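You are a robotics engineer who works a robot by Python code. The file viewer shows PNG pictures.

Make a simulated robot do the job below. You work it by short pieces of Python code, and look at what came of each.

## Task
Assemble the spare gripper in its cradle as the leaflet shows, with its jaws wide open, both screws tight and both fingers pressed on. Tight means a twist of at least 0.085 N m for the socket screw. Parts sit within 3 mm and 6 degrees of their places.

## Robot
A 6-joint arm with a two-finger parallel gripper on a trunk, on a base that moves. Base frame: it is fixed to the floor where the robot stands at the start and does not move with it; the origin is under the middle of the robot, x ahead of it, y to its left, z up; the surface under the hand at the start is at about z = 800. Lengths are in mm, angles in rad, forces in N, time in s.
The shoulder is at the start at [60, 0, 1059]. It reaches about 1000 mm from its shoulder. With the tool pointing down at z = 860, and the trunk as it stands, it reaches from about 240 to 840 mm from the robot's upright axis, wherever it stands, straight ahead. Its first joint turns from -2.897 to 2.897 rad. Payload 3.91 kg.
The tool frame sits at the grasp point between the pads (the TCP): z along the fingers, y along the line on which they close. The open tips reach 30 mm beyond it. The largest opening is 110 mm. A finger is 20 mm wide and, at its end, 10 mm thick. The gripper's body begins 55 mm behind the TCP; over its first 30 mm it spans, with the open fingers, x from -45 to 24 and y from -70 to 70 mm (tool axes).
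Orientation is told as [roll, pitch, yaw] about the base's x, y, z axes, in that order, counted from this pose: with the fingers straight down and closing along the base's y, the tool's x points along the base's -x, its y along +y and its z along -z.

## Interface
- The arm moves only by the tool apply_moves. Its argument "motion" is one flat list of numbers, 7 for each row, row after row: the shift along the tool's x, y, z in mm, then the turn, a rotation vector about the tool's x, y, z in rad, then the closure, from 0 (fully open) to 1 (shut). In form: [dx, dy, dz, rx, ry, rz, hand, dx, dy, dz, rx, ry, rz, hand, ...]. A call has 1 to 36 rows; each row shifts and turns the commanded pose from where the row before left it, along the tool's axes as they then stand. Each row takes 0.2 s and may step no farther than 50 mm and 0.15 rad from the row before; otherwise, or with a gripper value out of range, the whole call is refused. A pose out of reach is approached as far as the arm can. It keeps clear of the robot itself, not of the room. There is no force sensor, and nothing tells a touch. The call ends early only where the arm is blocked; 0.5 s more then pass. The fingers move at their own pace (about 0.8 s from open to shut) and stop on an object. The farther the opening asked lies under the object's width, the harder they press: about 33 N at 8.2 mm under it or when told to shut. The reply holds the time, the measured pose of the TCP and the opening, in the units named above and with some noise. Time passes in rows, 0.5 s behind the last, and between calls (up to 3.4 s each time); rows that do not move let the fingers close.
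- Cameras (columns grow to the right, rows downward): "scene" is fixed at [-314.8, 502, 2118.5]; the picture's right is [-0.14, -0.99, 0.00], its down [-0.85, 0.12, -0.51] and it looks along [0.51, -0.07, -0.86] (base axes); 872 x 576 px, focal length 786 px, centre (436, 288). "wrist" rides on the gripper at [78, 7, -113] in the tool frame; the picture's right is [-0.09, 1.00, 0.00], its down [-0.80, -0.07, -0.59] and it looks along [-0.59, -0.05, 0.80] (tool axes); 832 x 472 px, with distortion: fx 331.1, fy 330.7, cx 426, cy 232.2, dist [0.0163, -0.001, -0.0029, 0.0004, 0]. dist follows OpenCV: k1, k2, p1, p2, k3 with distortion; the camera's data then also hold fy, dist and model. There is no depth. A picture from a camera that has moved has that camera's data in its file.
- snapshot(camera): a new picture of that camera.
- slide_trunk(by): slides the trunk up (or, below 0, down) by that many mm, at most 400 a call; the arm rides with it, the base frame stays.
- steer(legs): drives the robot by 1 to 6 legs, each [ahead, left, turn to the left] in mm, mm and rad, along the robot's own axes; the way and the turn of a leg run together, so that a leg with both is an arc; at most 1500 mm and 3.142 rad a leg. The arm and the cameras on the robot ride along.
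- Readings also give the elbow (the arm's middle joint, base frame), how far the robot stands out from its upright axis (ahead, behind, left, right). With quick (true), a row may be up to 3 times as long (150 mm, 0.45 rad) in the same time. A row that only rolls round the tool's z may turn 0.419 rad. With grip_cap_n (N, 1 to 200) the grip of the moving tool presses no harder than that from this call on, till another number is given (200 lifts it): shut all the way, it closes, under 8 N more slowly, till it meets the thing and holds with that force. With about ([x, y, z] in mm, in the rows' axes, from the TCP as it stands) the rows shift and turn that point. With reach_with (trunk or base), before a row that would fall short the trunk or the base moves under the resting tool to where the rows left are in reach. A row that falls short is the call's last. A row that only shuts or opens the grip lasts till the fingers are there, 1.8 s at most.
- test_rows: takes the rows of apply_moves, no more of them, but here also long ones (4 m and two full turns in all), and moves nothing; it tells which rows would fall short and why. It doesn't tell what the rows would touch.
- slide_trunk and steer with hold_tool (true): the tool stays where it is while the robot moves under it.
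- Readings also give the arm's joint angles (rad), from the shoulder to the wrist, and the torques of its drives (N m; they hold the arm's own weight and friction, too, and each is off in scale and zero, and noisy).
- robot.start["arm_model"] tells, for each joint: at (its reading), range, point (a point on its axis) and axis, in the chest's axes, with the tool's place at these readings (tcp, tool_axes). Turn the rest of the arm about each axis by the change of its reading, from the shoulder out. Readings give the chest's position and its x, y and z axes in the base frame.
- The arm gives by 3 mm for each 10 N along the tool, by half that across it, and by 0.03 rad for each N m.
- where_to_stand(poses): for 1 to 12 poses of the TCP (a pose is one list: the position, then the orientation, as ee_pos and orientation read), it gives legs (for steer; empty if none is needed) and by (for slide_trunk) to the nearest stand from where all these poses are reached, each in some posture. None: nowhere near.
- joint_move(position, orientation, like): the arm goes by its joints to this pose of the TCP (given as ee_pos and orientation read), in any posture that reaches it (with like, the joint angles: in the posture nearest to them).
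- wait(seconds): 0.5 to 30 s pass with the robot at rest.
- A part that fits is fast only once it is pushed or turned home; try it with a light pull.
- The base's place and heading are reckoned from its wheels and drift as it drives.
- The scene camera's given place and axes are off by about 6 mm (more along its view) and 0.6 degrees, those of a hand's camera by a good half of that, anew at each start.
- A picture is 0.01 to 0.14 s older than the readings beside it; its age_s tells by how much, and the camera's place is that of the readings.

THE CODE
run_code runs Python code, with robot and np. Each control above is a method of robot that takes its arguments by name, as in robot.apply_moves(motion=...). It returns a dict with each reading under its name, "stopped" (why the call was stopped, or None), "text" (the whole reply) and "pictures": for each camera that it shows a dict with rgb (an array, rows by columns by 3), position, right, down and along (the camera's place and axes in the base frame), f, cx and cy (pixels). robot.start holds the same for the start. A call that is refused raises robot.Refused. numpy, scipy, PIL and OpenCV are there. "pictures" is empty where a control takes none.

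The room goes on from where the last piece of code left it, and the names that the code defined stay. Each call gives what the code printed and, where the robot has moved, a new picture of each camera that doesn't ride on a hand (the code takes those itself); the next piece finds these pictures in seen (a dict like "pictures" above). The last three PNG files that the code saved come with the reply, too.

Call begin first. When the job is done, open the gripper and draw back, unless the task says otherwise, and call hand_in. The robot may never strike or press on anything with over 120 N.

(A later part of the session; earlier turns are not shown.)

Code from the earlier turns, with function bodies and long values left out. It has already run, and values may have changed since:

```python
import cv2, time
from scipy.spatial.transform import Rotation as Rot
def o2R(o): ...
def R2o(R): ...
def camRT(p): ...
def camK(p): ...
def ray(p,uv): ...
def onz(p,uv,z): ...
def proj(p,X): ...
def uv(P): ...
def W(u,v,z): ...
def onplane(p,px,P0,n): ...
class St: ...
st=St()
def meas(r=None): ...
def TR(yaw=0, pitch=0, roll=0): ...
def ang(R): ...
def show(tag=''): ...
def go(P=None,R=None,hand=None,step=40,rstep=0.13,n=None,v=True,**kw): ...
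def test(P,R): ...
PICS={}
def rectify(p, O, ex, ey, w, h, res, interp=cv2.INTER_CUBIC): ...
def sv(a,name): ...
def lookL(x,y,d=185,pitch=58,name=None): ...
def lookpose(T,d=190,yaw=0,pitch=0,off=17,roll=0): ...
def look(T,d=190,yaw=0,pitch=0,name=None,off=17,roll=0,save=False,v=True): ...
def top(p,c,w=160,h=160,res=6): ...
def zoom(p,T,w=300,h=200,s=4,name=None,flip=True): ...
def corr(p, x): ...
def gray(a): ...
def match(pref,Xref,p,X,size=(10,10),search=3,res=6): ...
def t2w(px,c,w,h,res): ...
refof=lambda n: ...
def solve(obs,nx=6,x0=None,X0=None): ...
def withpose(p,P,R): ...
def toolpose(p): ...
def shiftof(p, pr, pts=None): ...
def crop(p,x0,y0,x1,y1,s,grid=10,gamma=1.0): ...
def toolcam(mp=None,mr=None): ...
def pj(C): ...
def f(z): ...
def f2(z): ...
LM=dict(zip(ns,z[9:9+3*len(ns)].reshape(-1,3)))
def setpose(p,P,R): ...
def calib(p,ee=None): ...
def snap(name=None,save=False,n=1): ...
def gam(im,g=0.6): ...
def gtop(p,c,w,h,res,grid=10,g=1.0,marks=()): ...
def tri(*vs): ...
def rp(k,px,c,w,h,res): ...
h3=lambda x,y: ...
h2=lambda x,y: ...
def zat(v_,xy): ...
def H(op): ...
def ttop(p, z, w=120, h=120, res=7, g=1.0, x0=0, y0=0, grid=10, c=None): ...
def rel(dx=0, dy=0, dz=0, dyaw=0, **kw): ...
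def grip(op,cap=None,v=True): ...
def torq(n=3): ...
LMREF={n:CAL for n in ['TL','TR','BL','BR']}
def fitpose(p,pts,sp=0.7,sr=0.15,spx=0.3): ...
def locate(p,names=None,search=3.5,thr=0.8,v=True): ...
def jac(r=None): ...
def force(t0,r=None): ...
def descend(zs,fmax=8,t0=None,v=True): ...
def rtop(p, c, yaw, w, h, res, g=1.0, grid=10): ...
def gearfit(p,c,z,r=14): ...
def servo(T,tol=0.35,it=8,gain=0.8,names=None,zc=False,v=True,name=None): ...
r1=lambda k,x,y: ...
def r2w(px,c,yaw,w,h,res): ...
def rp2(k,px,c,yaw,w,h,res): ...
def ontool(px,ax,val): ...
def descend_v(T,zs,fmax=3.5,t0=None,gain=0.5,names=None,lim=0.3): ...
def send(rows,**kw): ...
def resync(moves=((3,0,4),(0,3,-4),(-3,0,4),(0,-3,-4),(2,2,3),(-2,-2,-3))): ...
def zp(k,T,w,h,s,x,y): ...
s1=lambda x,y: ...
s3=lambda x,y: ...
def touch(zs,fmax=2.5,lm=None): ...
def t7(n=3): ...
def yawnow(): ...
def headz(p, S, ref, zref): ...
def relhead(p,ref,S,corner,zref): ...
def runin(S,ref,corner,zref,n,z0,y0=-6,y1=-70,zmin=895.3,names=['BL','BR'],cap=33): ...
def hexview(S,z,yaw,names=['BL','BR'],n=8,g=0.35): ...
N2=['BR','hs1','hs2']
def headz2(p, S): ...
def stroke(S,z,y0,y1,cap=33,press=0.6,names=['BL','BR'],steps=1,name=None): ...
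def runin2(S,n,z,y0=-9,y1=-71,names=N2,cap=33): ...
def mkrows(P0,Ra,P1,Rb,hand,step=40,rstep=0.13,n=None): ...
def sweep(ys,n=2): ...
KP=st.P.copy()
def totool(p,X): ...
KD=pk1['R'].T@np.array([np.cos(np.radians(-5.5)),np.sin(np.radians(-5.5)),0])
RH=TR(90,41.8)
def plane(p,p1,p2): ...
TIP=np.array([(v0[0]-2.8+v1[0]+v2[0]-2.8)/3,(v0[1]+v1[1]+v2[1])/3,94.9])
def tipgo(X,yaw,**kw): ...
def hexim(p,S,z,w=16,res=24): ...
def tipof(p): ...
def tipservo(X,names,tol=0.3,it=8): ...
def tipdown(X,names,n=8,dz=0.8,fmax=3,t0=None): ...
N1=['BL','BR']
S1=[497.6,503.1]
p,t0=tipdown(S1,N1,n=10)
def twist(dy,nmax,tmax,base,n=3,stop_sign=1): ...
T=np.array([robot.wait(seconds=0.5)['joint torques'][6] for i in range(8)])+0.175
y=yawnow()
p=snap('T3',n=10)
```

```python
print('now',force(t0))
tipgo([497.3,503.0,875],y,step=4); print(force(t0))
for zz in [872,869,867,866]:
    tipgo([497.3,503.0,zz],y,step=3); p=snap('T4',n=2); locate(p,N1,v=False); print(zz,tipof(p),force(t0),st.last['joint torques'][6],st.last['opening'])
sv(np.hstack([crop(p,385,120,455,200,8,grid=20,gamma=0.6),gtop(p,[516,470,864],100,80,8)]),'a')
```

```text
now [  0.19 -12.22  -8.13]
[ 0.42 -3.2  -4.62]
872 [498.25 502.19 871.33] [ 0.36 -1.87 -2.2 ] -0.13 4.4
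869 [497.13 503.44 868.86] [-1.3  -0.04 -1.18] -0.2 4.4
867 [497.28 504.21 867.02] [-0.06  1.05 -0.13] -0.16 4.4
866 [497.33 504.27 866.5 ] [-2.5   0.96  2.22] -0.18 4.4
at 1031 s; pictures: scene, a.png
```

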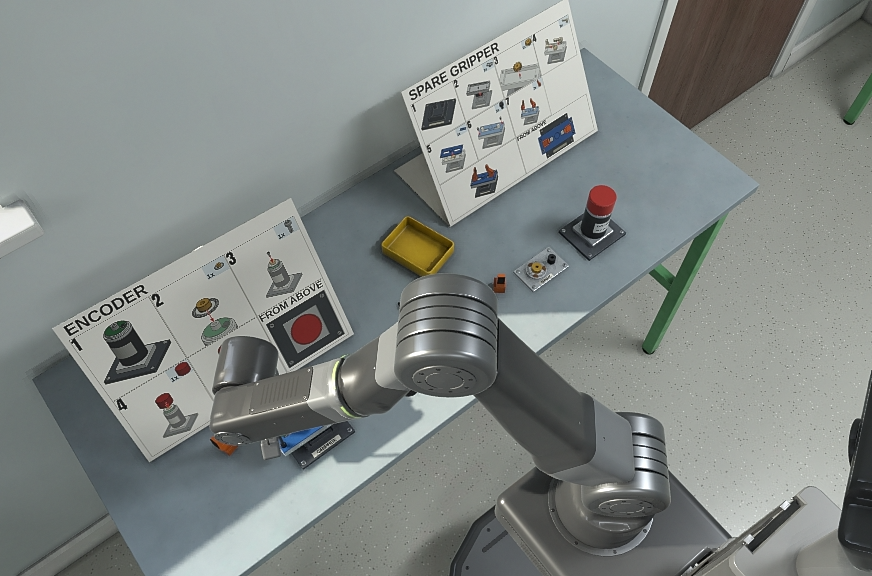

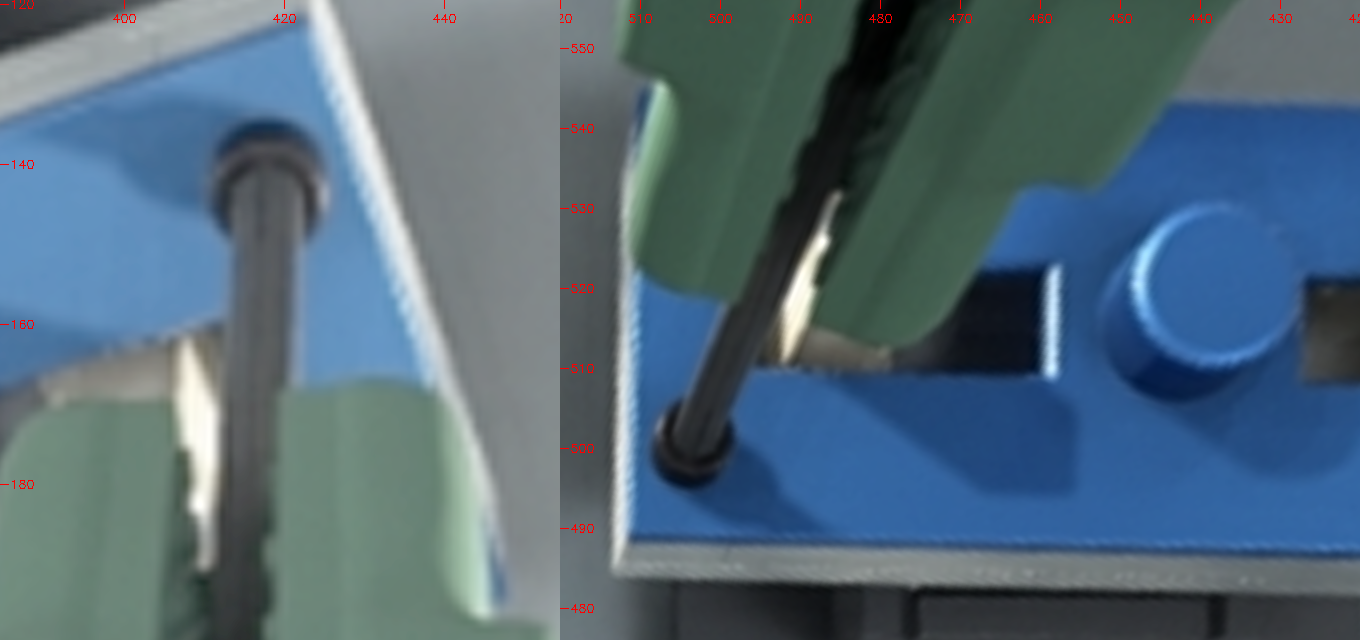

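```python
tipgo([497.6,502.4,866.8],y)
REFK=snap('REFK',n=3); locate(REFK,N1); print(force(t0))
def covershift(p,ref,X,size=(10,10)):
    Y,c=match(ref,np.array(X,float),p,np.array(X,float),size,5); return (Y-X)[:2] if Y is not None else np.array([9,9.])
CK=[489.5,509.5,864]
L=twist(1.0,4,0.02,-0.175,n=3,stop_sign=-1)
```

```text
locate [('BL', 0.93), ('BR', 0.98)] shift [ 0.16  0.26 -0.12] res [ 0.  0.  0. -0.] -> P [496.21 504.63 961.68] [-15.15  -0.04   0.03] P-cmd [-0.27  1.8  -0.06]
[-1.86  1.53  1.29]
yaw -14.0 twist 0.012 lag -0.26 open 4.4 F [-0.86  0.72 -0.48]
yaw -13.0 twist 0.012 lag -0.11 open 4.4 F [-0.96  0.6  -0.29]
yaw -12.0 twist -0.002 lag -0.14 open 4.4 F [-1.1   0.72 -0.84]
yaw -11.0 twist 0.028 lag -0.16 open 4.4 F [-1.5   1.27 -0.42]
at 1038 s; pictures: scene
```

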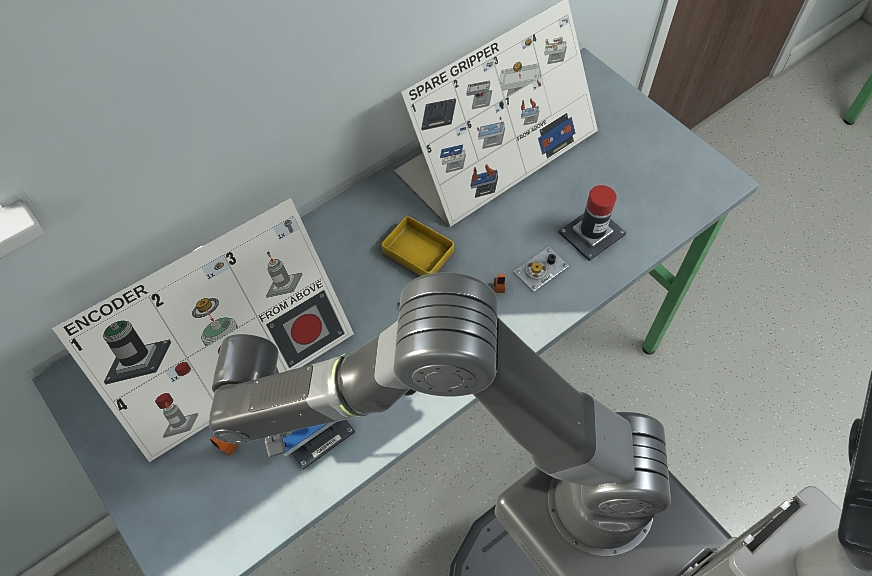

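```python
def extract(S,names,ref,CK,n=9,dz=0.8,wig=1.0):
    y=yawnow(); X=st.P+st.R@TIP; ims=[]
    for i in range(n):
        X=X+[0,0,dz]; tipgo(X,y+wig*(-1)**i); Fx=force(t0); p=snap('last',n=2); locate(p,names,v=False); cs=covershift(p,ref,CK)
        print('tip',tipof(p),'F',Fx,'cover',cs,'t7',st.last['joint torques'][6]); ims.append(crop(p,402,122,432,156,5,grid=0,gamma=0.6))
        if Fx[2]<-3 or np.linalg.norm(cs)>1.3: print('follows'); break
    sv(np.hstack(ims),'a')
extract(S1,N1,REFK,CK)
```

```text
tip [497.65 503.72 867.55] F [-1.43  1.82 -0.4 ] cover [ 0.2  -0.51] t7 -0.16
tip [497.51 503.64 868.27] F [-0.97  1.02 -1.16] cover [ 0.16 -0.46] t7 -0.23
tip [498.44 503.49 869.48] F [0.54 0.25 0.24] cover [-0.03 -0.51] t7 -0.22
tip [497.97 502.68 869.58] F [-0.4  -0.64  0.74] cover [ 0.08 -0.42] t7 -0.2
tip [498.42 503.7  870.4 ] F [ 0.    0.09 -0.06] cover [ 0.11 -0.46] t7 -0.19
tip [499.44 502.95 871.4 ] F [-0.06 -0.3   0.54] cover [ 0.14 -0.36] t7 -0.2
tip [498.95 503.44 871.88] F [-0.46 -0.15  0.79] cover [ 0.01 -0.51] t7 -0.2
tip [498.58 502.42 872.81] F [ 0.26  0.02 -0.07] cover [ 0.11 -0.53] t7 -0.24
tip [498.79 503.21 874.06] F [-0.14  0.31 -0.8 ] cover [-0.01 -0.54] t7 -0.17
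at 1043 s; pictures: scene, a.png
```

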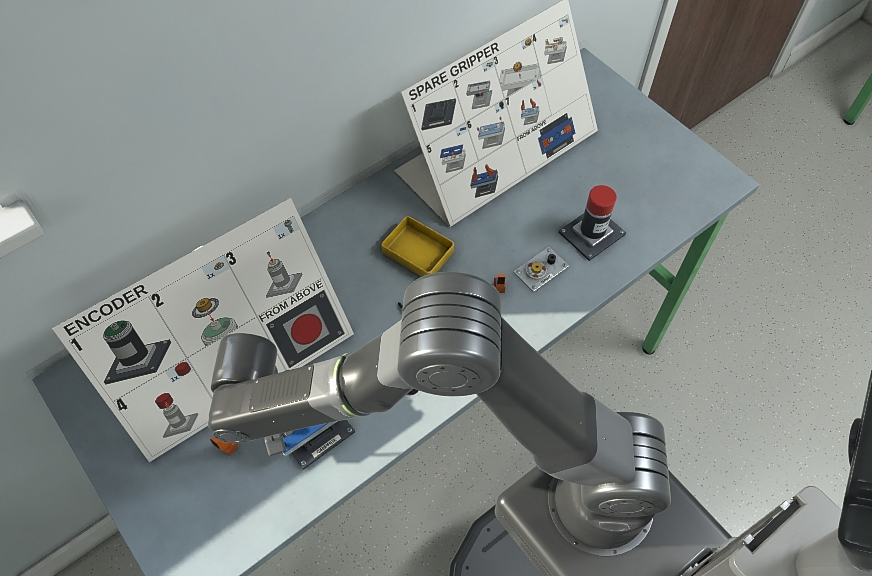

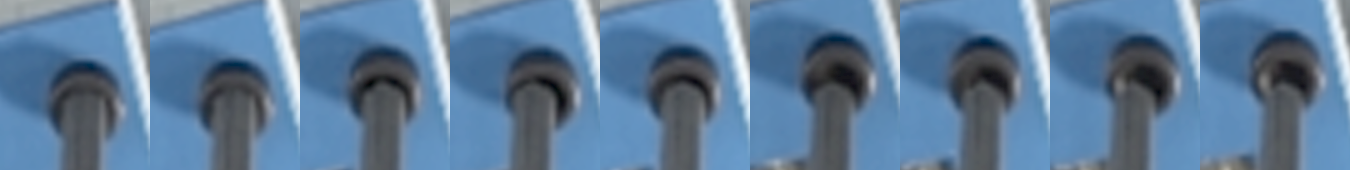

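```python
go(st.P+[0,0,25],v=False,step=10); tipgo([533,366,900],0,step=25); tipgo([533,366,875],0,step=8)
p=snap('T5',n=10); locate(p,N2+['BL'])
sv(np.hstack([gtop(p,[532.2,381.5,870.3],16,16,24,g=0.5,grid=2),hexim(p,[532.2,381.5],870.3),crop(p,405,128,429,152,16,grid=5,gamma=0.7)]),'a'); sv(crop(p,385,125,455,285,5,grid=20,gamma=0.5),'b')
```

```text
locate [('BR', 0.93), ('hs1', 0.96), ('hs2', 0.95)] shift [ 0.04  0.2  -0.11] res [-0.   0.1 -0.1 -0.1  0.1  0. ] -> P [531.4  367.17 969.52] [-0.3   0.07  0.05] P-cmd [-0.36  1.09 -0.37]
at 1047 s; pictures: scene, a.png, b.png
```

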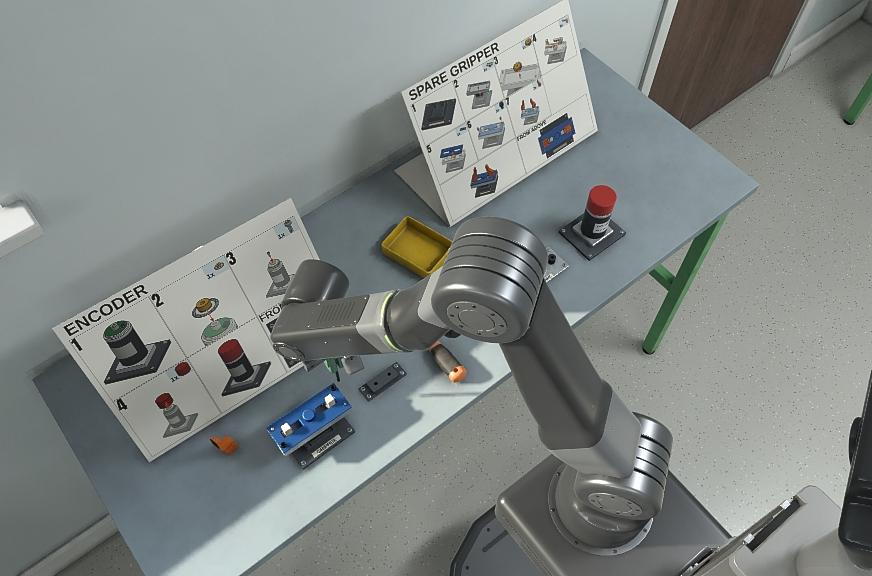

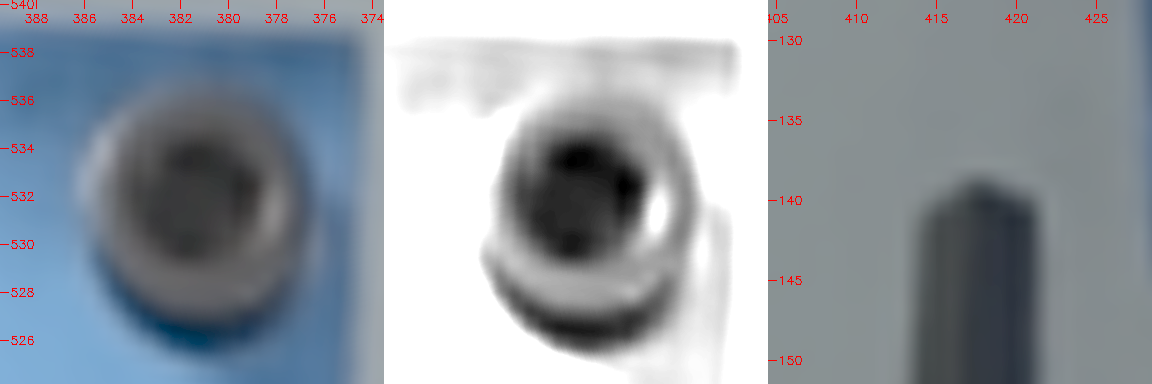

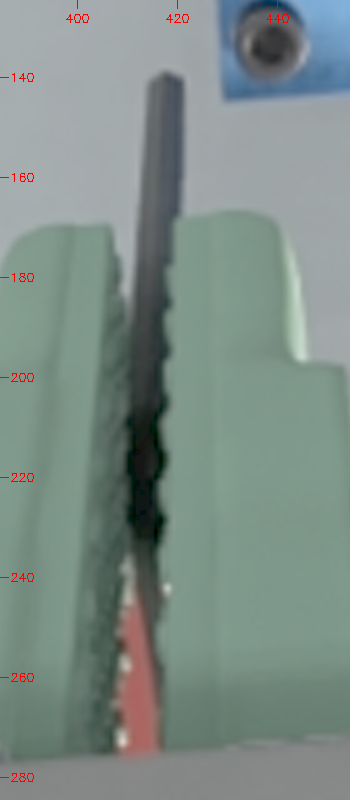

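```python
v0=ontool((417.7,138.4),2,94.9); v1=ontool((413.9,141.0),2,94.9); v2=ontool((421.4,139.8),2,94.9)
TIP=np.array([(v0[0]-2.8+v1[0]+v2[0]-2.8)/3,(v0[1]+v1[1]+v2[1])/3,94.9]); print(TIP)
QK=Rot.from_rotvec([0,(-1.2-TIP[0])/80,0]).as_matrix()
def tipgo(X,yaw,**kw):
    R=TR(yaw)@QK; kw.setdefault('v',False); return go(np.array(X,float)-R@TIP,R,**kw)
def yawnow(): return ang(st.R@QK.T)[0]
print(TR(0)@QK@(TIP-[-1.2,0,15]))
S2=[532.0,381.1]
tipgo([S2[0],S2[1]-1,873.3],-8,step=6)
p=tipservo([S2[0],S2[1],872.5],N2); a=ttop(p,870.3,20,20,18,g=0.5,grid=2)
p,t0=tipdown(S2,N2,n=10)
sv(np.hstack([a,ttop(p,870.3,20,20,18,g=0.5,grid=2)]),'a')
```

```text
[-3.3   0.06 94.9 ]
[  0.     0.06 -79.93]
tipservo 3 [ 0.1  -0.12 -0.88]
tip [532.31 381.57 872.51] F [-0.86  0.08  0.47] t7 -0.24
tip [532.12 380.99 871.83] F [-0.48  0.38  0.88] t7 -0.2
tip [532.27 381.02 870.69] F [-1.05  0.14  0.87] t7 -0.2
tip [532.45 381.01 870.63] F [ 0.16  0.45 -0.41] t7 -0.16
tip [532.59 380.99 869.79] F [-0.67  0.11  0.32] t7 -0.19
tip [532.07 380.87 868.67] F [1.5  0.21 0.12] t7 -0.14
tip [532.39 380.9  868.04] F [1.34 1.77 2.04] t7 -0.19
tip [532.3  380.14 867.89] F [ 1.28 -1.24  4.61] t7 -0.15
at 1054 s; pictures: scene, a.png
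```

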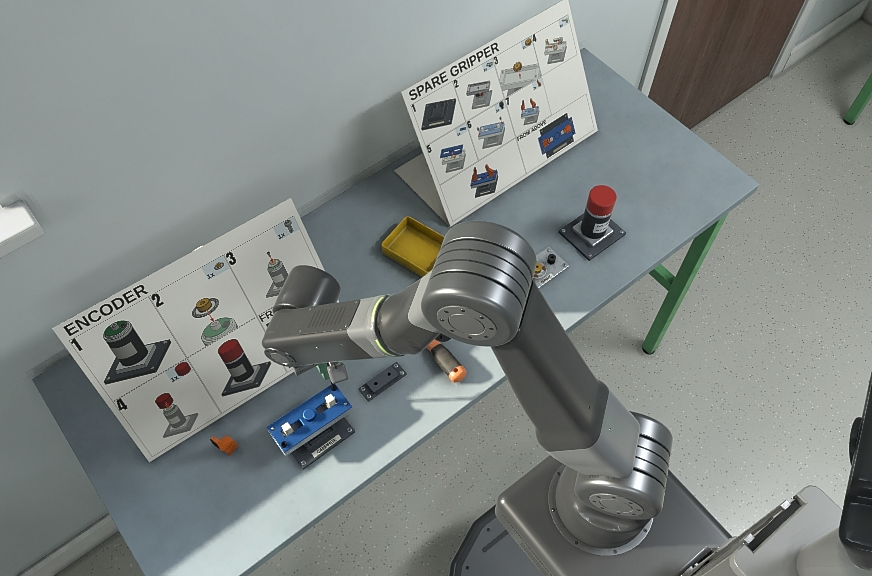

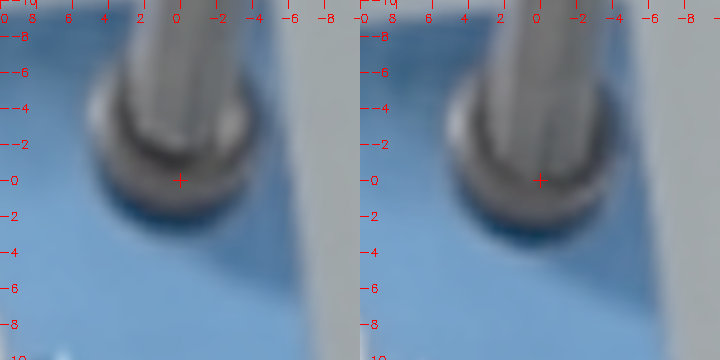

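```python
X=st.P+st.R@TIP; y=yawnow()
for i in range(10):
    y-=3; tipgo(X,y); p=snap('last',n=2); locate(p,N2,v=False); tp=tipof(p); Fx=force(t0)
    print('yaw %.1f'%y,'tip',tp,'F',Fx,'twist %.2f'%(st.last['joint torques'][6]+0.185),st.last['opening'])
    if tp[2]>866.7 and Fx[2]<2: X=X-[0,0,0.7]
    if st.last['joint torques'][6]+0.185>0.15: break
sv(ttop(p,870.3,20,20,18,g=0.5,grid=2),'a')
```

```text
yaw -11.0 tip [532.22 380.19 867.87] F [ 1.75 -0.42  2.09] twist -0.05 4.3
yaw -14.0 tip [532.36 381.12 867.41] F [1.96 0.   1.93] twist -0.05 4.3
yaw -17.0 tip [532.24 380.94 865.98] F [0.6  1.33 2.05] twist -0.08 4.3
yaw -20.0 tip [532.11 380.67 866.24] F [0.84 1.16 0.09] twist -0.08 4.3
yaw -23.0 tip [532.19 380.78 866.14] F [ 3.03  1.18 -0.52] twist -0.08 4.3
yaw -26.0 tip [532.23 380.91 865.8 ] F [ 2.09  1.22 -0.65] twist -0.02 4.4
yaw -29.0 tip [531.73 380.94 866.35] F [-0.53  0.71  0.66] twist 0.23 4.4
at 1057 s; pictures: scene, a.png
```

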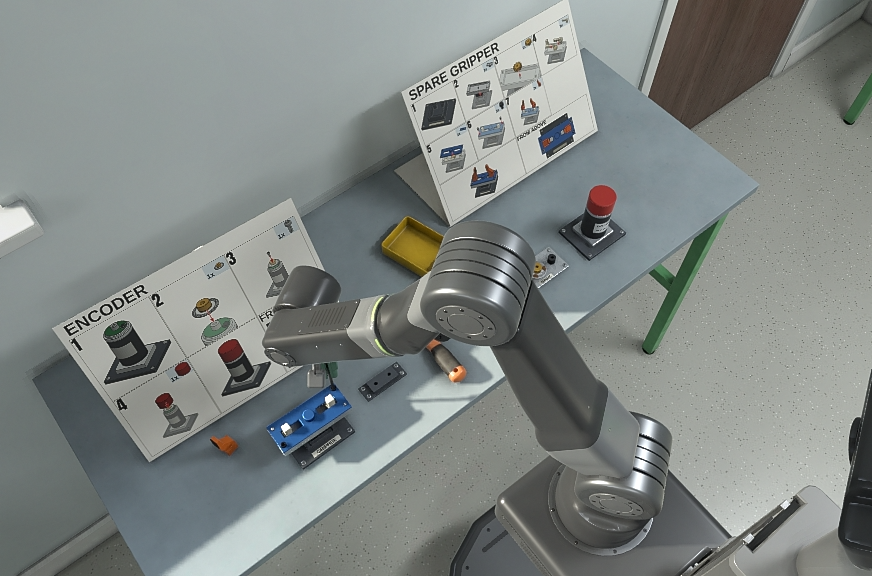

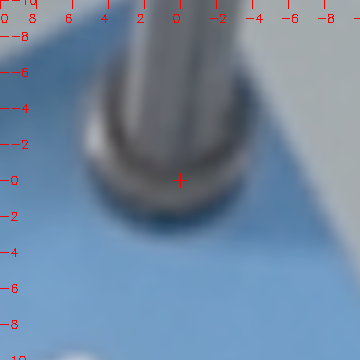

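```python
T=np.array([robot.wait(seconds=0.5)['joint torques'][6] for i in range(4)])+0.185; print(T,T.mean())
L2=twist(-2.5,12,0.26,-0.185,n=4)
```

```text
[0.15 0.07 0.14 0.12] 0.1225
yaw -31.5 twist 0.135 lag 0.04 open 4.4 F [ 0.9   1.96 -0.32]
yaw -34.0 twist 0.140 lag -0.21 open 4.4 F [-0.35  0.55 -0.29]
yaw -36.5 twist 0.158 lag -0.23 open 4.4 F [ 1.09  1.85 -0.55]
yaw -39.0 twist 0.122 lag -0.02 open 4.4 F [-0.19  0.81 -0.12]
yaw -41.5 twist 0.198 lag -0.04 open 4.4 F [ 1.21  2.1  -0.18]
yaw -44.0 twist 0.165 lag -0.12 open 4.4 F [0.64 1.77 0.11]
yaw -46.5 twist 0.140 lag -0.26 open 4.4 F [-0.62  0.61 -0.19]
yaw -49.0 twist 0.203 lag 0.01 open 4.4 F [0.45 1.86 0.22]
yaw -51.5 twist 0.177 lag 0.10 open 4.5 F [-0.53  0.66  0.14]
yaw -54.0 twist 0.190 lag -0.32 open 4.5 F [0.14 1.85 0.5 ]
yaw -56.5 twist 0.212 lag 0.00 open 4.5 F [-0.27  0.7  -0.27]
yaw -59.0 twist 0.220 lag -0.13 open 4.5 F [-0.41  0.71  0.02]
at 1083 s; pictures: scene
```

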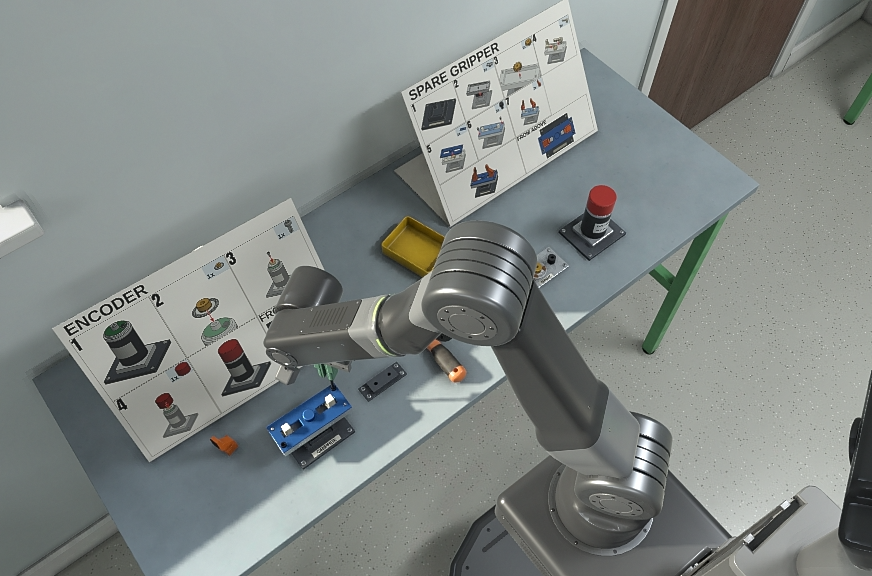

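```python
L=twist(1.5,6,-0.02,-0.185,n=2,stop_sign=-1)
L=twist(1.5,3,0.05,-0.185,n=2,stop_sign=-1)
REFK2=snap('REFK2',n=3); locate(REFK2,N2); print(force(t0))
extract(S2,N2,REFK2,[497,381.6,864.5])
```

```text
yaw -57.5 twist 0.120 lag -0.45 open 4.5 F [0.44 1.29 0.27]
yaw -56.0 twist 0.070 lag -0.41 open 4.4 F [-0.32  0.43  0.29]
yaw -54.5 twist 0.015 lag -0.24 open 4.4 F [2.31 0.24 0.21]
yaw -52.9 twist 0.020 lag -0.28 open 4.4 F [-0.05  0.21  0.1 ]
yaw -51.4 twist 0.055 lag -0.24 open 4.4 F [2.01 0.16 0.15]
yaw -49.9 twist 0.035 lag -0.25 open 4.4 F [1.66 0.53 0.07]
locate [('BR', 0.98), ('hs1', 0.96), ('hs2', 0.97)] shift [ 0.76 -0.2  -0.19] res [ 0.1  0.1 -0.1 -0.1  0.  -0. ] -> P [530.71 381.55 961.07] [-50.13  -1.3    0.18] P-cmd [ 0.4   0.63 -0.16]
[1.66 0.53 0.07]
tip [531.61 380.67 867.18] F [ 2.33 -0.38 -0.38] cover [-0.03 -0.16] t7 -0.21
tip [531.69 380.63 867.91] F [ 1.25 -0.16  2.68] cover [ 0.03 -0.11] t7 -0.22
tip [531.53 380.7  868.33] F [0.87 1.2  0.9 ] cover [-0.14 -0.1 ] t7 -0.13
tip [530.26 380.43 869.44] F [ 0.3  -0.4   0.14] cover [-0.1  -0.03] t7 -0.24
tip [530.23 380.37 869.96] F [-0.82 -0.21  0.8 ] cover [-0.16 -0.19] t7 -0.08
tip [530.87 380.62 870.87] F [-0.39 -0.7   1.07] cover [-0.05 -0.02] t7 -0.17
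tip [531.14 380.84 870.94] F [-0.76 -0.54  0.72] cover [-0.07 -0.08] t7 -0.06
tip [531.28 380.72 872.35] F [-0.28 -0.21 -0.17] cover [-0.11 -0.15] t7 -0.25
tip [531.41 380.62 873.73] F [-0.79 -0.27  0.3 ] cover [ 0.01 -0.1 ] t7 -0.21
at 1093 s; pictures: scene, a.png
```

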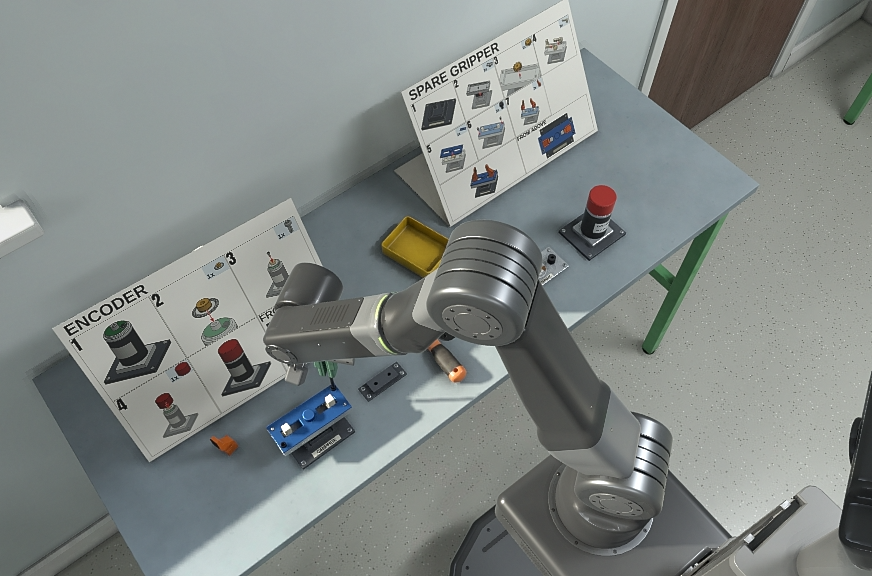

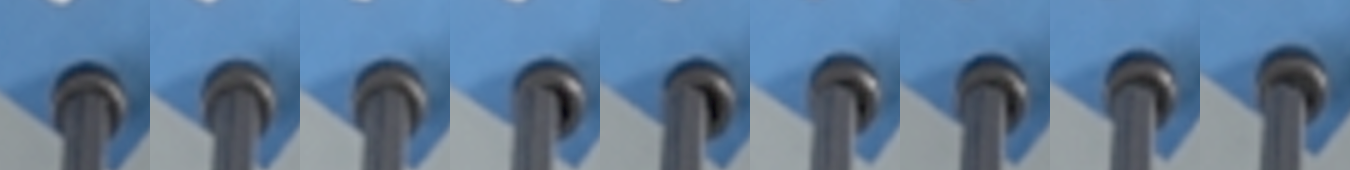

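```python
go(st.P+[0,0,25],v=False,step=10); tipgo([497,517,900],-12,step=25); tipgo([497,517,875],-12,step=8)
p=snap('T6',n=10); locate(p,N1)
sv(np.hstack([gtop(p,[497.6,503.1,870.3],16,16,24,g=0.5,grid=2),hexim(p,[497.6,503.1],870.3),crop(p,405,128,429,152,16,grid=5,gamma=0.7)]),'a')
```

```text
locate [('BL', 0.93), ('BR', 0.96)] shift [1.05 0.06 0.02] res [ 0.   0.2  0.  -0.1] -> P [496.91 518.42 970.56] [-12.17  -1.22  -0.04] P-cmd [0.67 1.29 0.58]
at 1097 s; pictures: scene, a.png
```

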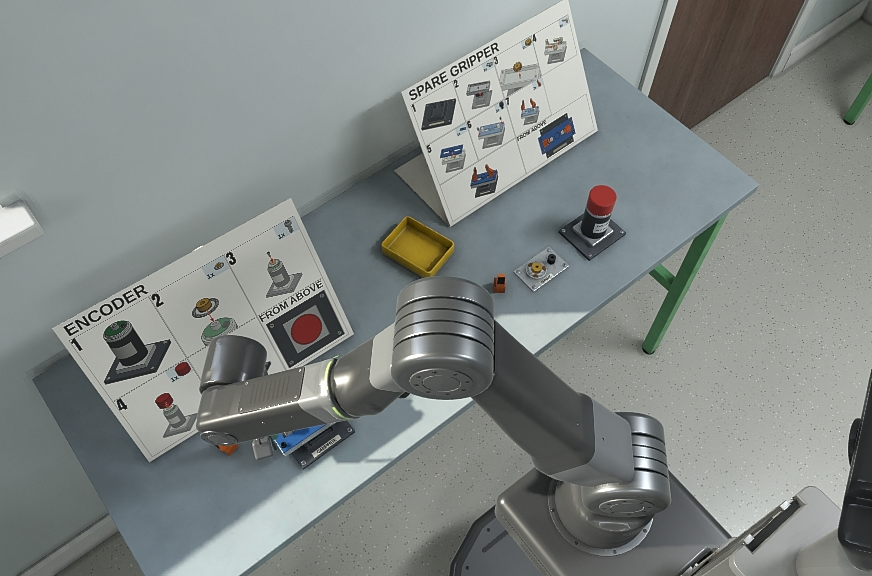

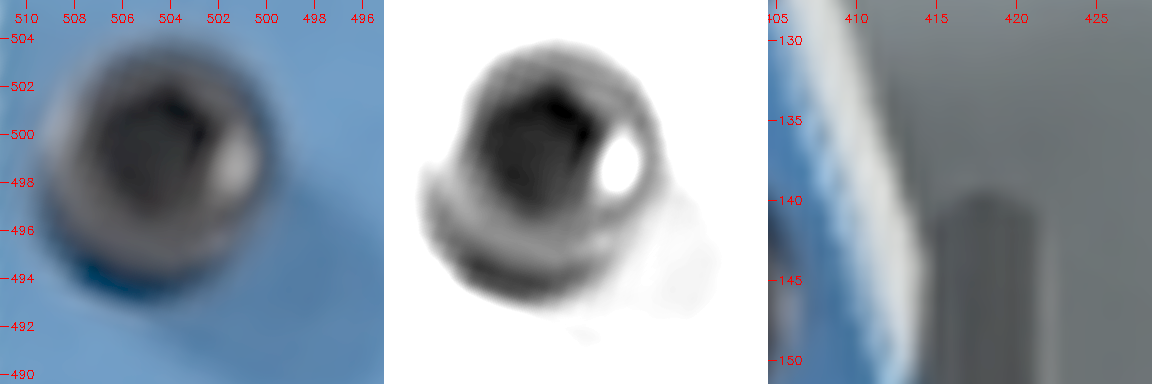

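```python
TIP=np.array([-3.7,0.4,94.9]); S1=[499.4,504.4]
tipgo([S1[0]-0.5,S1[1]-1,873],-11,step=6)
p=tipservo([S1[0],S1[1],872.5],N1)
p,t0=tipdown(S1,N1,n=9,fmax=2.5)
if tipof(p)[2]<867: L=twist(-2,8,0.185,-0.185,n=4)
```

```text
tipservo 1 [-0.08  0.12  0.22]
tip [499.51 504.3  872.2 ] F [-0.31  0.06  0.11] t7 -0.18
tip [499.73 504.31 870.93] F [-0.23 -0.15  0.56] t7 -0.17
tip [499.16 503.76 870.51] F [-0.26 -0.08  0.57] t7 -0.2
tip [499.18 503.71 870.32] F [-0.35 -0.32  0.36] t7 -0.18
tip [499.58 504.62 869.21] F [0.88 0.52 0.04] t7 -0.23
tip [499.81 504.51 868.3 ] F [-0.16 -0.85  0.93] t7 -0.14
tip [499.64 504.76 867.74] F [ 1.04 -1.76  1.52] t7 -0.15
tip [499.62 504.74 867.08] F [-0.13 -1.15  1.16] t7 -0.2
tip [499.51 504.64 866.36] F [0.93 0.88 0.7 ] t7 -0.19
yaw -13.0 twist 0.018 lag -0.12 open 4.3 F [ 0.82 -0.14  0.88]
yaw -15.0 twist 0.060 lag -0.07 open 4.3 F [ 0.09 -1.7   0.29]
yaw -17.0 twist 0.190 lag -0.13 open 4.4 F [ 0.55 -1.8   0.47]
at 1110 s; pictures: scene
```

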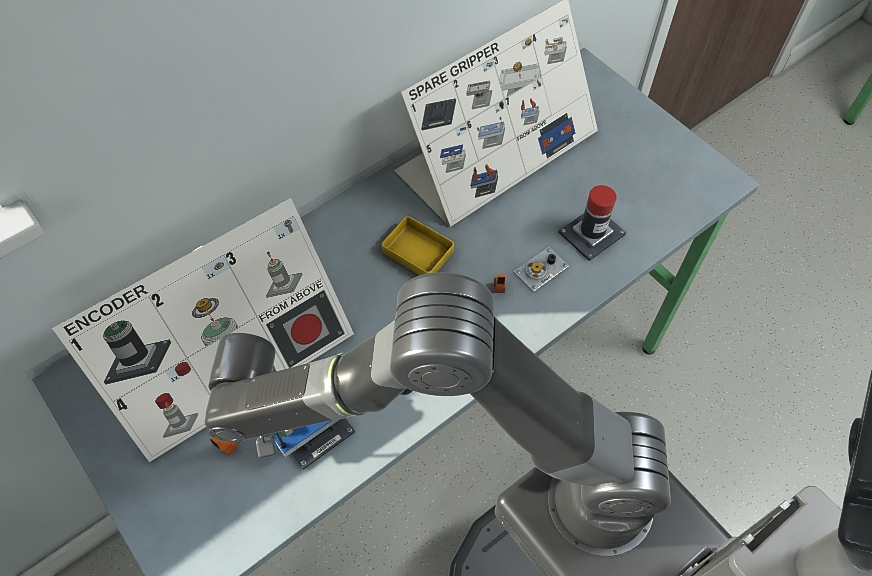

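```python
L=twist(2,3,0.05,-0.185,n=2,stop_sign=-1)
REFK=snap('REFK',n=3); locate(REFK,N1)
extract(S1,N1,REFK,[491.5,510.5,864],n=10)
```

```text
yaw -15.0 twist 0.015 lag -0.11 open 4.4 F [-0.15  0.04  2.29]
yaw -13.0 twist -0.015 lag -0.33 open 4.4 F [0.39 0.44 1.7 ]
yaw -11.0 twist 0.040 lag -0.27 open 4.4 F [-0.99 -1.7   0.79]
locate [('BL', 0.94), ('BR', 0.97)] shift [0.69 0.   0.37] res [ 0.1  0.1 -0.1  0. ] -> P [497.52 505.09 961.2 ] [-11.22  -1.33  -0.22] P-cmd [0.5  1.2  0.41]
tip [499.1  504.74 866.5 ] F [-1.87 -0.31  0.06] cover [ 0.01 -0.12] t7 -0.1
tip [499.27 504.8  866.48] F [-0.81 -0.03 -0.81] cover [0.32 0.06] t7 -0.22
tip [498.59 504.82 867.91] F [ 0.84 -0.15 -0.13] cover [-0.27 -0.11] t7 -0.17
tip [498.84 504.93 868.98] F [-0.18 -0.36  0.08] cover [-0.21  0.05] t7 -0.17
tip [498.94 505.06 869.19] F [-0.42 -0.9   0.84] cover [-0.38 -0.16] t7 -0.08
tip [498.39 504.5  870.67] F [ 0.09  0.42 -0.2 ] cover [-0.18  0.13] t7 -0.24
tip [498.51 504.26 871.42] F [-0.04 -0.1  -0.36] cover [-0.29 -0.27] t7 -0.19
tip [498.66 504.48 872.08] F [-0.67 -0.37  0.6 ] cover [-0.19 -0.03] t7 -0.22
tip [499.15 504.98 872.34] F [-0.35 -0.27  0.62] cover [-0.39 -0.18] t7 -0.09
tip [498.36 505.84 873.2 ] F [-0.07 -0.1   0.3 ] cover [-0.22  0.05] t7 -0.13
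at 1118 s; pictures: scene, a.png
```

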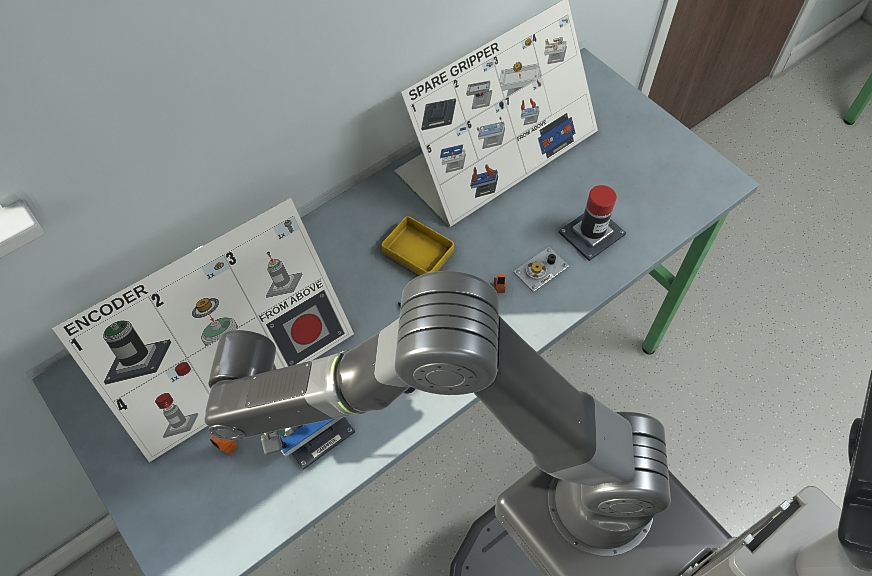

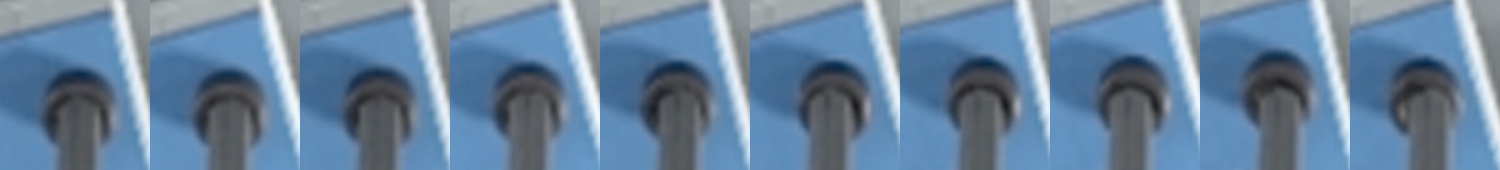

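```python
go(st.P+[0,0,5],v=False); print(force(t0)); go(st.P+[0,0,25],v=False,step=10); print(force(t0))
tipgo([490,330,910],90,step=25); tipgo([515,268,880],180,step=25); tipgo([515,265,817],180,step=15)
p=snap('T7',n=5)
sv(np.hstack([gtop(p,[515,277,813],30,30,14,g=0.6,grid=5),crop(p,402,125,432,155,14,grid=5,gamma=0.7)]),'a'); print(tipof(p))
```

```text
[-0.4  -0.72  0.59]
[-1.59 -1.25  1.55]
[515.61 265.55 817.47]
at 1127 s; pictures: scene, a.png
```

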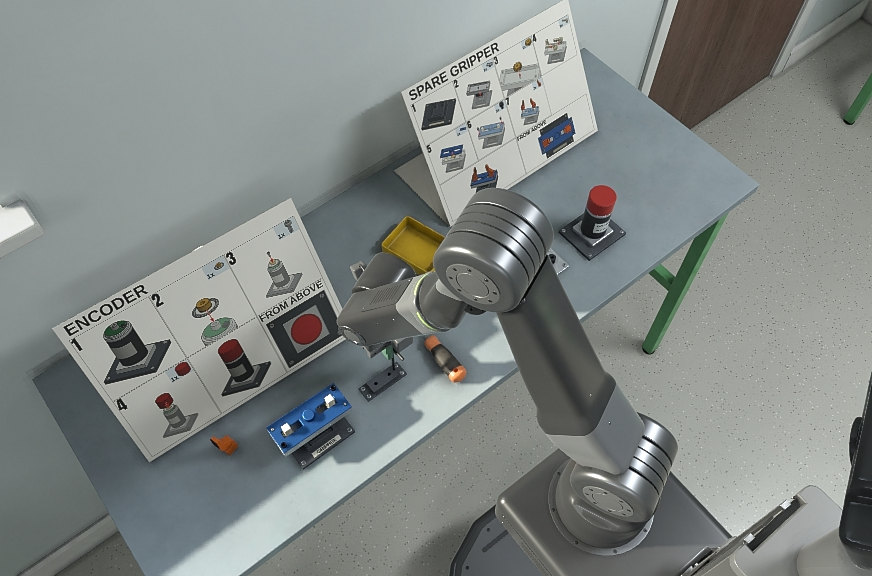

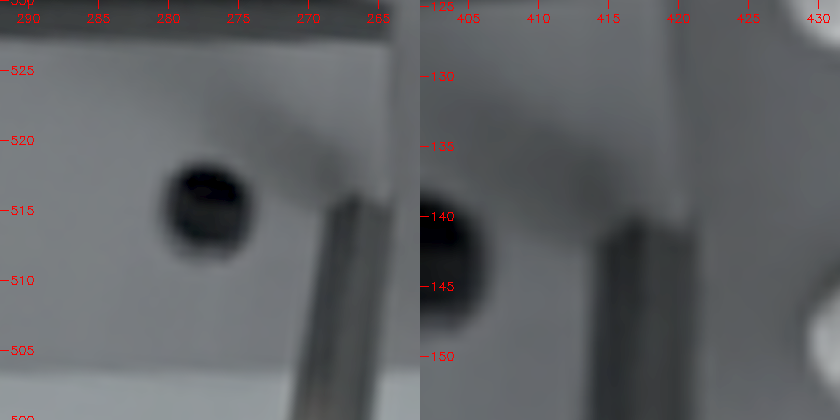

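```python
TIP=np.array([-4.2,-0.1,94.9])
LM['hr1']=np.array([524.2,254.5,805.3]); LM['hr2']=np.array([506.5,254.5,805.3]); LMREF['hr1']=['T7']; LMREF['hr2']=['T7']; NH=['hr1','hr2']
tipgo([514.6,276.6,815.5],180,step=6)
p=tipservo([515.0,277.1,815],NH)
p,t0=tipdown([515.0,277.1],NH,n=11,dz=1.3,fmax=3)
```

```text
tipservo 6 [-0.09 -0.25 -1.01]
tip [515.48 277.15 815.04] F [-1.13  0.79  1.67] t7 -0.2
tip [515.4  276.71 813.63] F [ 0.13 -0.02  0.56] t7 -0.12
tip [515.3  276.65 812.36] F [-0.74  0.46  0.65] t7 -0.22
tip [515.37 277.67 810.48] F [ 0.08 -0.21  0.04] t7 -0.16
tip [514.99 276.73 809.48] F [-0.11  0.62  0.77] t7 -0.22
tip [514.75 277.04 807.49] F [ 1.33 -0.02 -0.27] t7 -0.24
tip [514.91 276.77 805.85] F [0.16 0.54 0.29] t7 -0.17
tip [515.27 276.65 805.67] F [-0.03  0.83 -0.1 ] t7 -0.19
tip [515.62 277.88 803.91] F [ 0.58  0.43 -0.75] t7 -0.2
tip [515.4  277.3  803.56] F [0.84 1.27 0.61] t7 -0.16
tip [515.22 276.89 803.09] F [1.17 1.93 5.91] t7 -0.22
at 1137 s; pictures: scene
```

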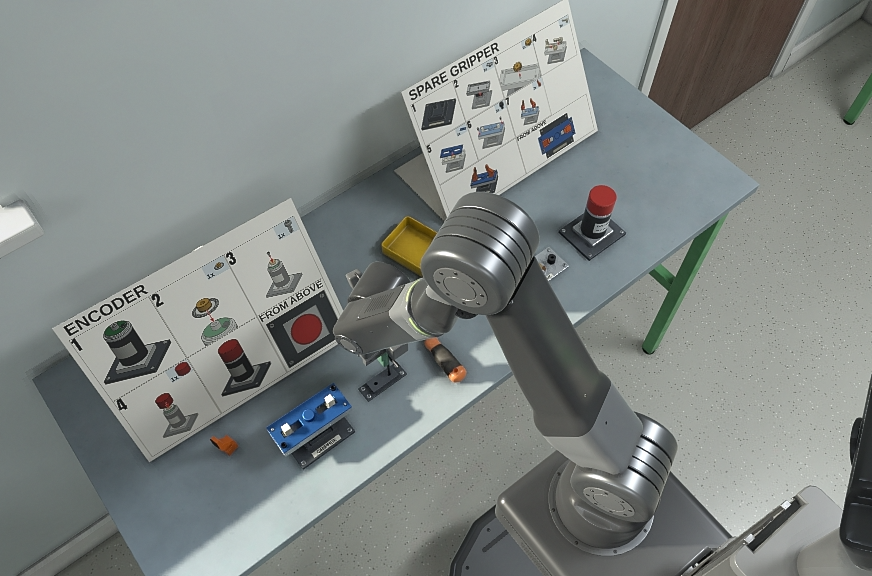

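```python
rel(dz=1,v=False); grip(12,v=False); grip(30,v=False); rel(dz=50,step=12,v=False)
go([516.7,288,950],TR(180,15),hand=H(70),v=False); b=snap('HK15',n=3)
go([515,277,990],TR(140,0),v=False); go([515,230,990],TR(90,20),v=False); go([515.4,212,915],RH,step=20,v=False)
a=snap('HK14',n=3)
sv(np.hstack([crop(a,360,0,520,230,4,grid=20,gamma=0.6),crop(b,360,0,520,230,4,grid=20,gamma=0.6)]),'a')
```

```text
at 1147 s; pictures: scene, a.png
```

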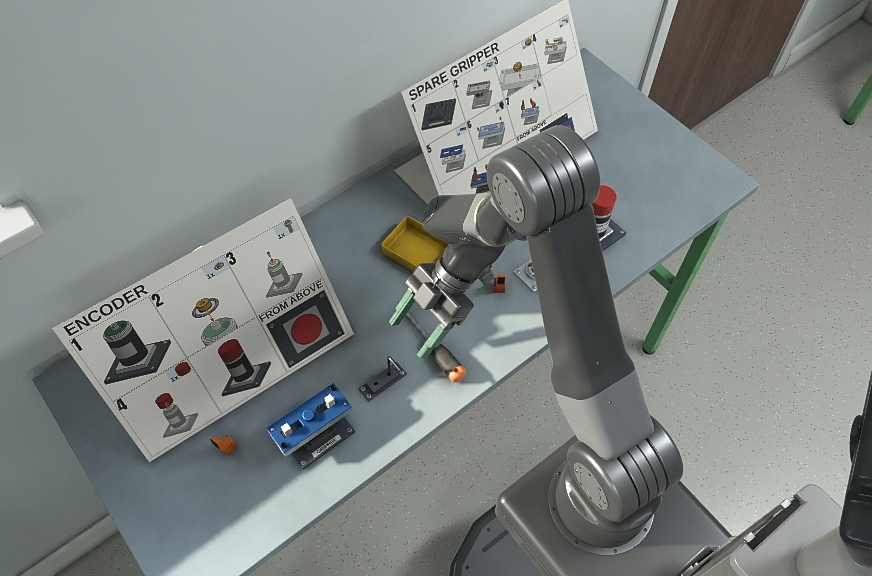

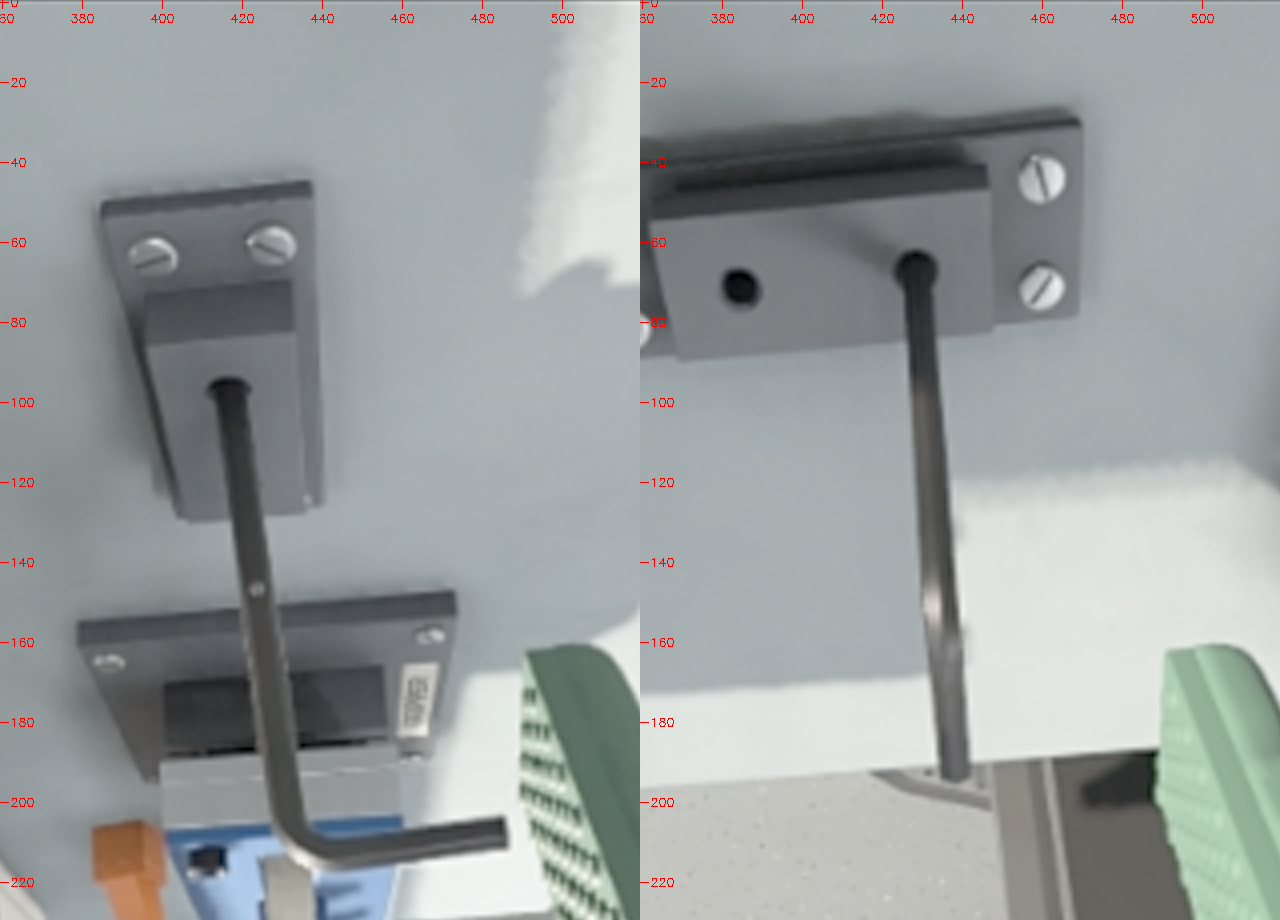

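```python
hb=tri((a,(416.8,96.8)),(b,(428.3,67))); en=tri((a,(486,207.5)),(b,(438.2,193))); print(hb,en)
d=np.cross(plane(a,(417.2,100),(430.8,200)),plane(b,(428.5,70),(434.6,145))); d/=np.linalg.norm(d)*np.sign(d[2]); print(np.degrees(d[:2]))
B0=hb[0]; corner=B0+d*((en[0]-B0)@d); sa=en[0]-corner; sa/=np.linalg.norm(sa)
kd=KD*[1,0,1]; kd/=np.linalg.norm(kd); ey=np.array([0,1.,0])
RG=np.array([-d,sa,np.cross(-d,sa)]).T@np.array([kd,ey,np.cross(kd,ey)]); print(ang(RG),np.linalg.det(RG))
TIP2=np.array([33.86,0,75.38])+1.5*np.array([kd[2],0,-kd[0]])
tipw=B0-d*9.9; PG=tipw-RG@TIP2; print(PG)
go(PG+[0,-35,0],RG,hand=H(26),step=12,v=False); go(PG,step=7)
p=snap('HK16',n=3); im=crop(p,370,70,490,280,4.5,grid=20,gamma=0.6)
for s_ in [10,30,46,62,80]:
    q=proj(p,p['P']+p['R']@(TIP2-kd*s_))[0]; cv2.circle(im,(int((q[0]+.5-370)*4.5),int((q[1]+.5-70)*4.5)),3,(255,0,0),-1)
sv(im,'a')
```

```text
(array([514.94, 277.3 , 813.65]), [0.52, 0.57]) (array([476.19, 277.14, 893.83]), [0.12, 0.12])
[-3.84 -0.1 ]
[93.47 41.78 -5.15] 1.0
[510.34 253.67 882.32]
 meas [508.86 252.84 883.1 ] [93.29 41.88 -5.33] | err [-1.5  -0.79  0.76] [ 0.08 -0.13 -0.32] open 25.8 q [ 0.01  0.81  0.    1.72  1.03  0.9  -2.42]
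at 1150 s; pictures: scene, a.png
```

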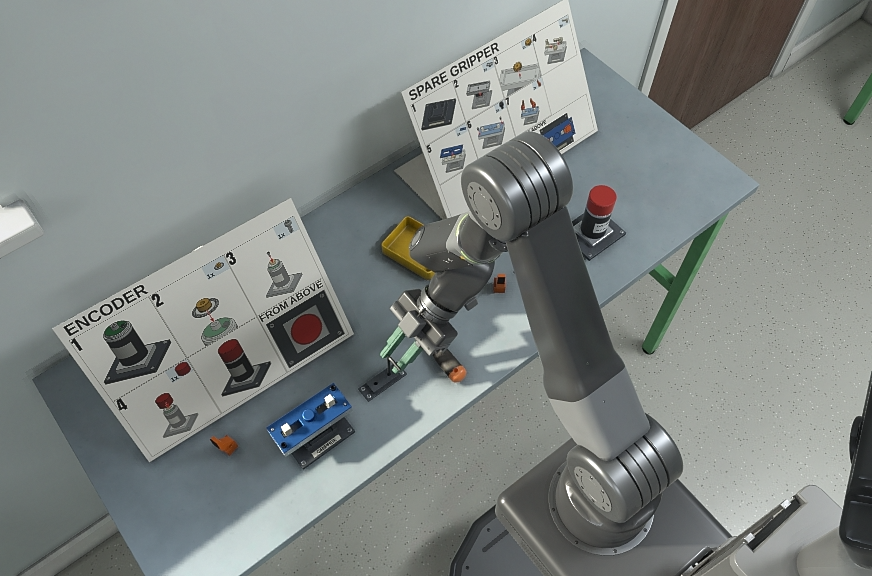

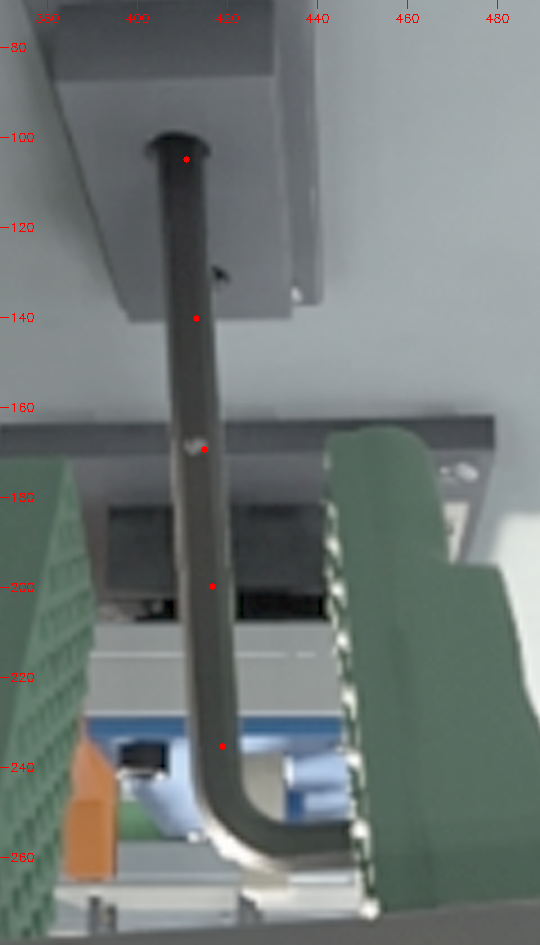

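```python
print(st.P, ang(st.R), st.last if not hasattr(st.last,'keys') else list(st.last.keys()))
print(meas())
print('d',d,'KP',KP, 'PG',PG)
p=snap('kk0'); sv(p['rgb'],'a')
```

```text
[510.36 253.63 882.34] [93.49 41.81 -5.15] ['stopped', 'text', 'clock', 'ee_pos', 'orientation', 'opening', 'joint angles', 'joint torques', 'elbow', "joints allow a turn about the tool's z of", 'trunk travel left (down, up)', 'robot x, y, heading', 'stands out', 'chest position', 'chest axes', 'pictures']
(array([508.86, 252.84, 883.1 ]), array([[ 0.04, -1.  ,  0.05],
       [-0.74,  0.  ,  0.67],
       [-0.67, -0.07, -0.74]]))
d [-0.07 -0.    1.  ] KP [506.38 744.91 826.99] PG [510.34 253.67 882.32]
at 1150 s; pictures: a.png
```

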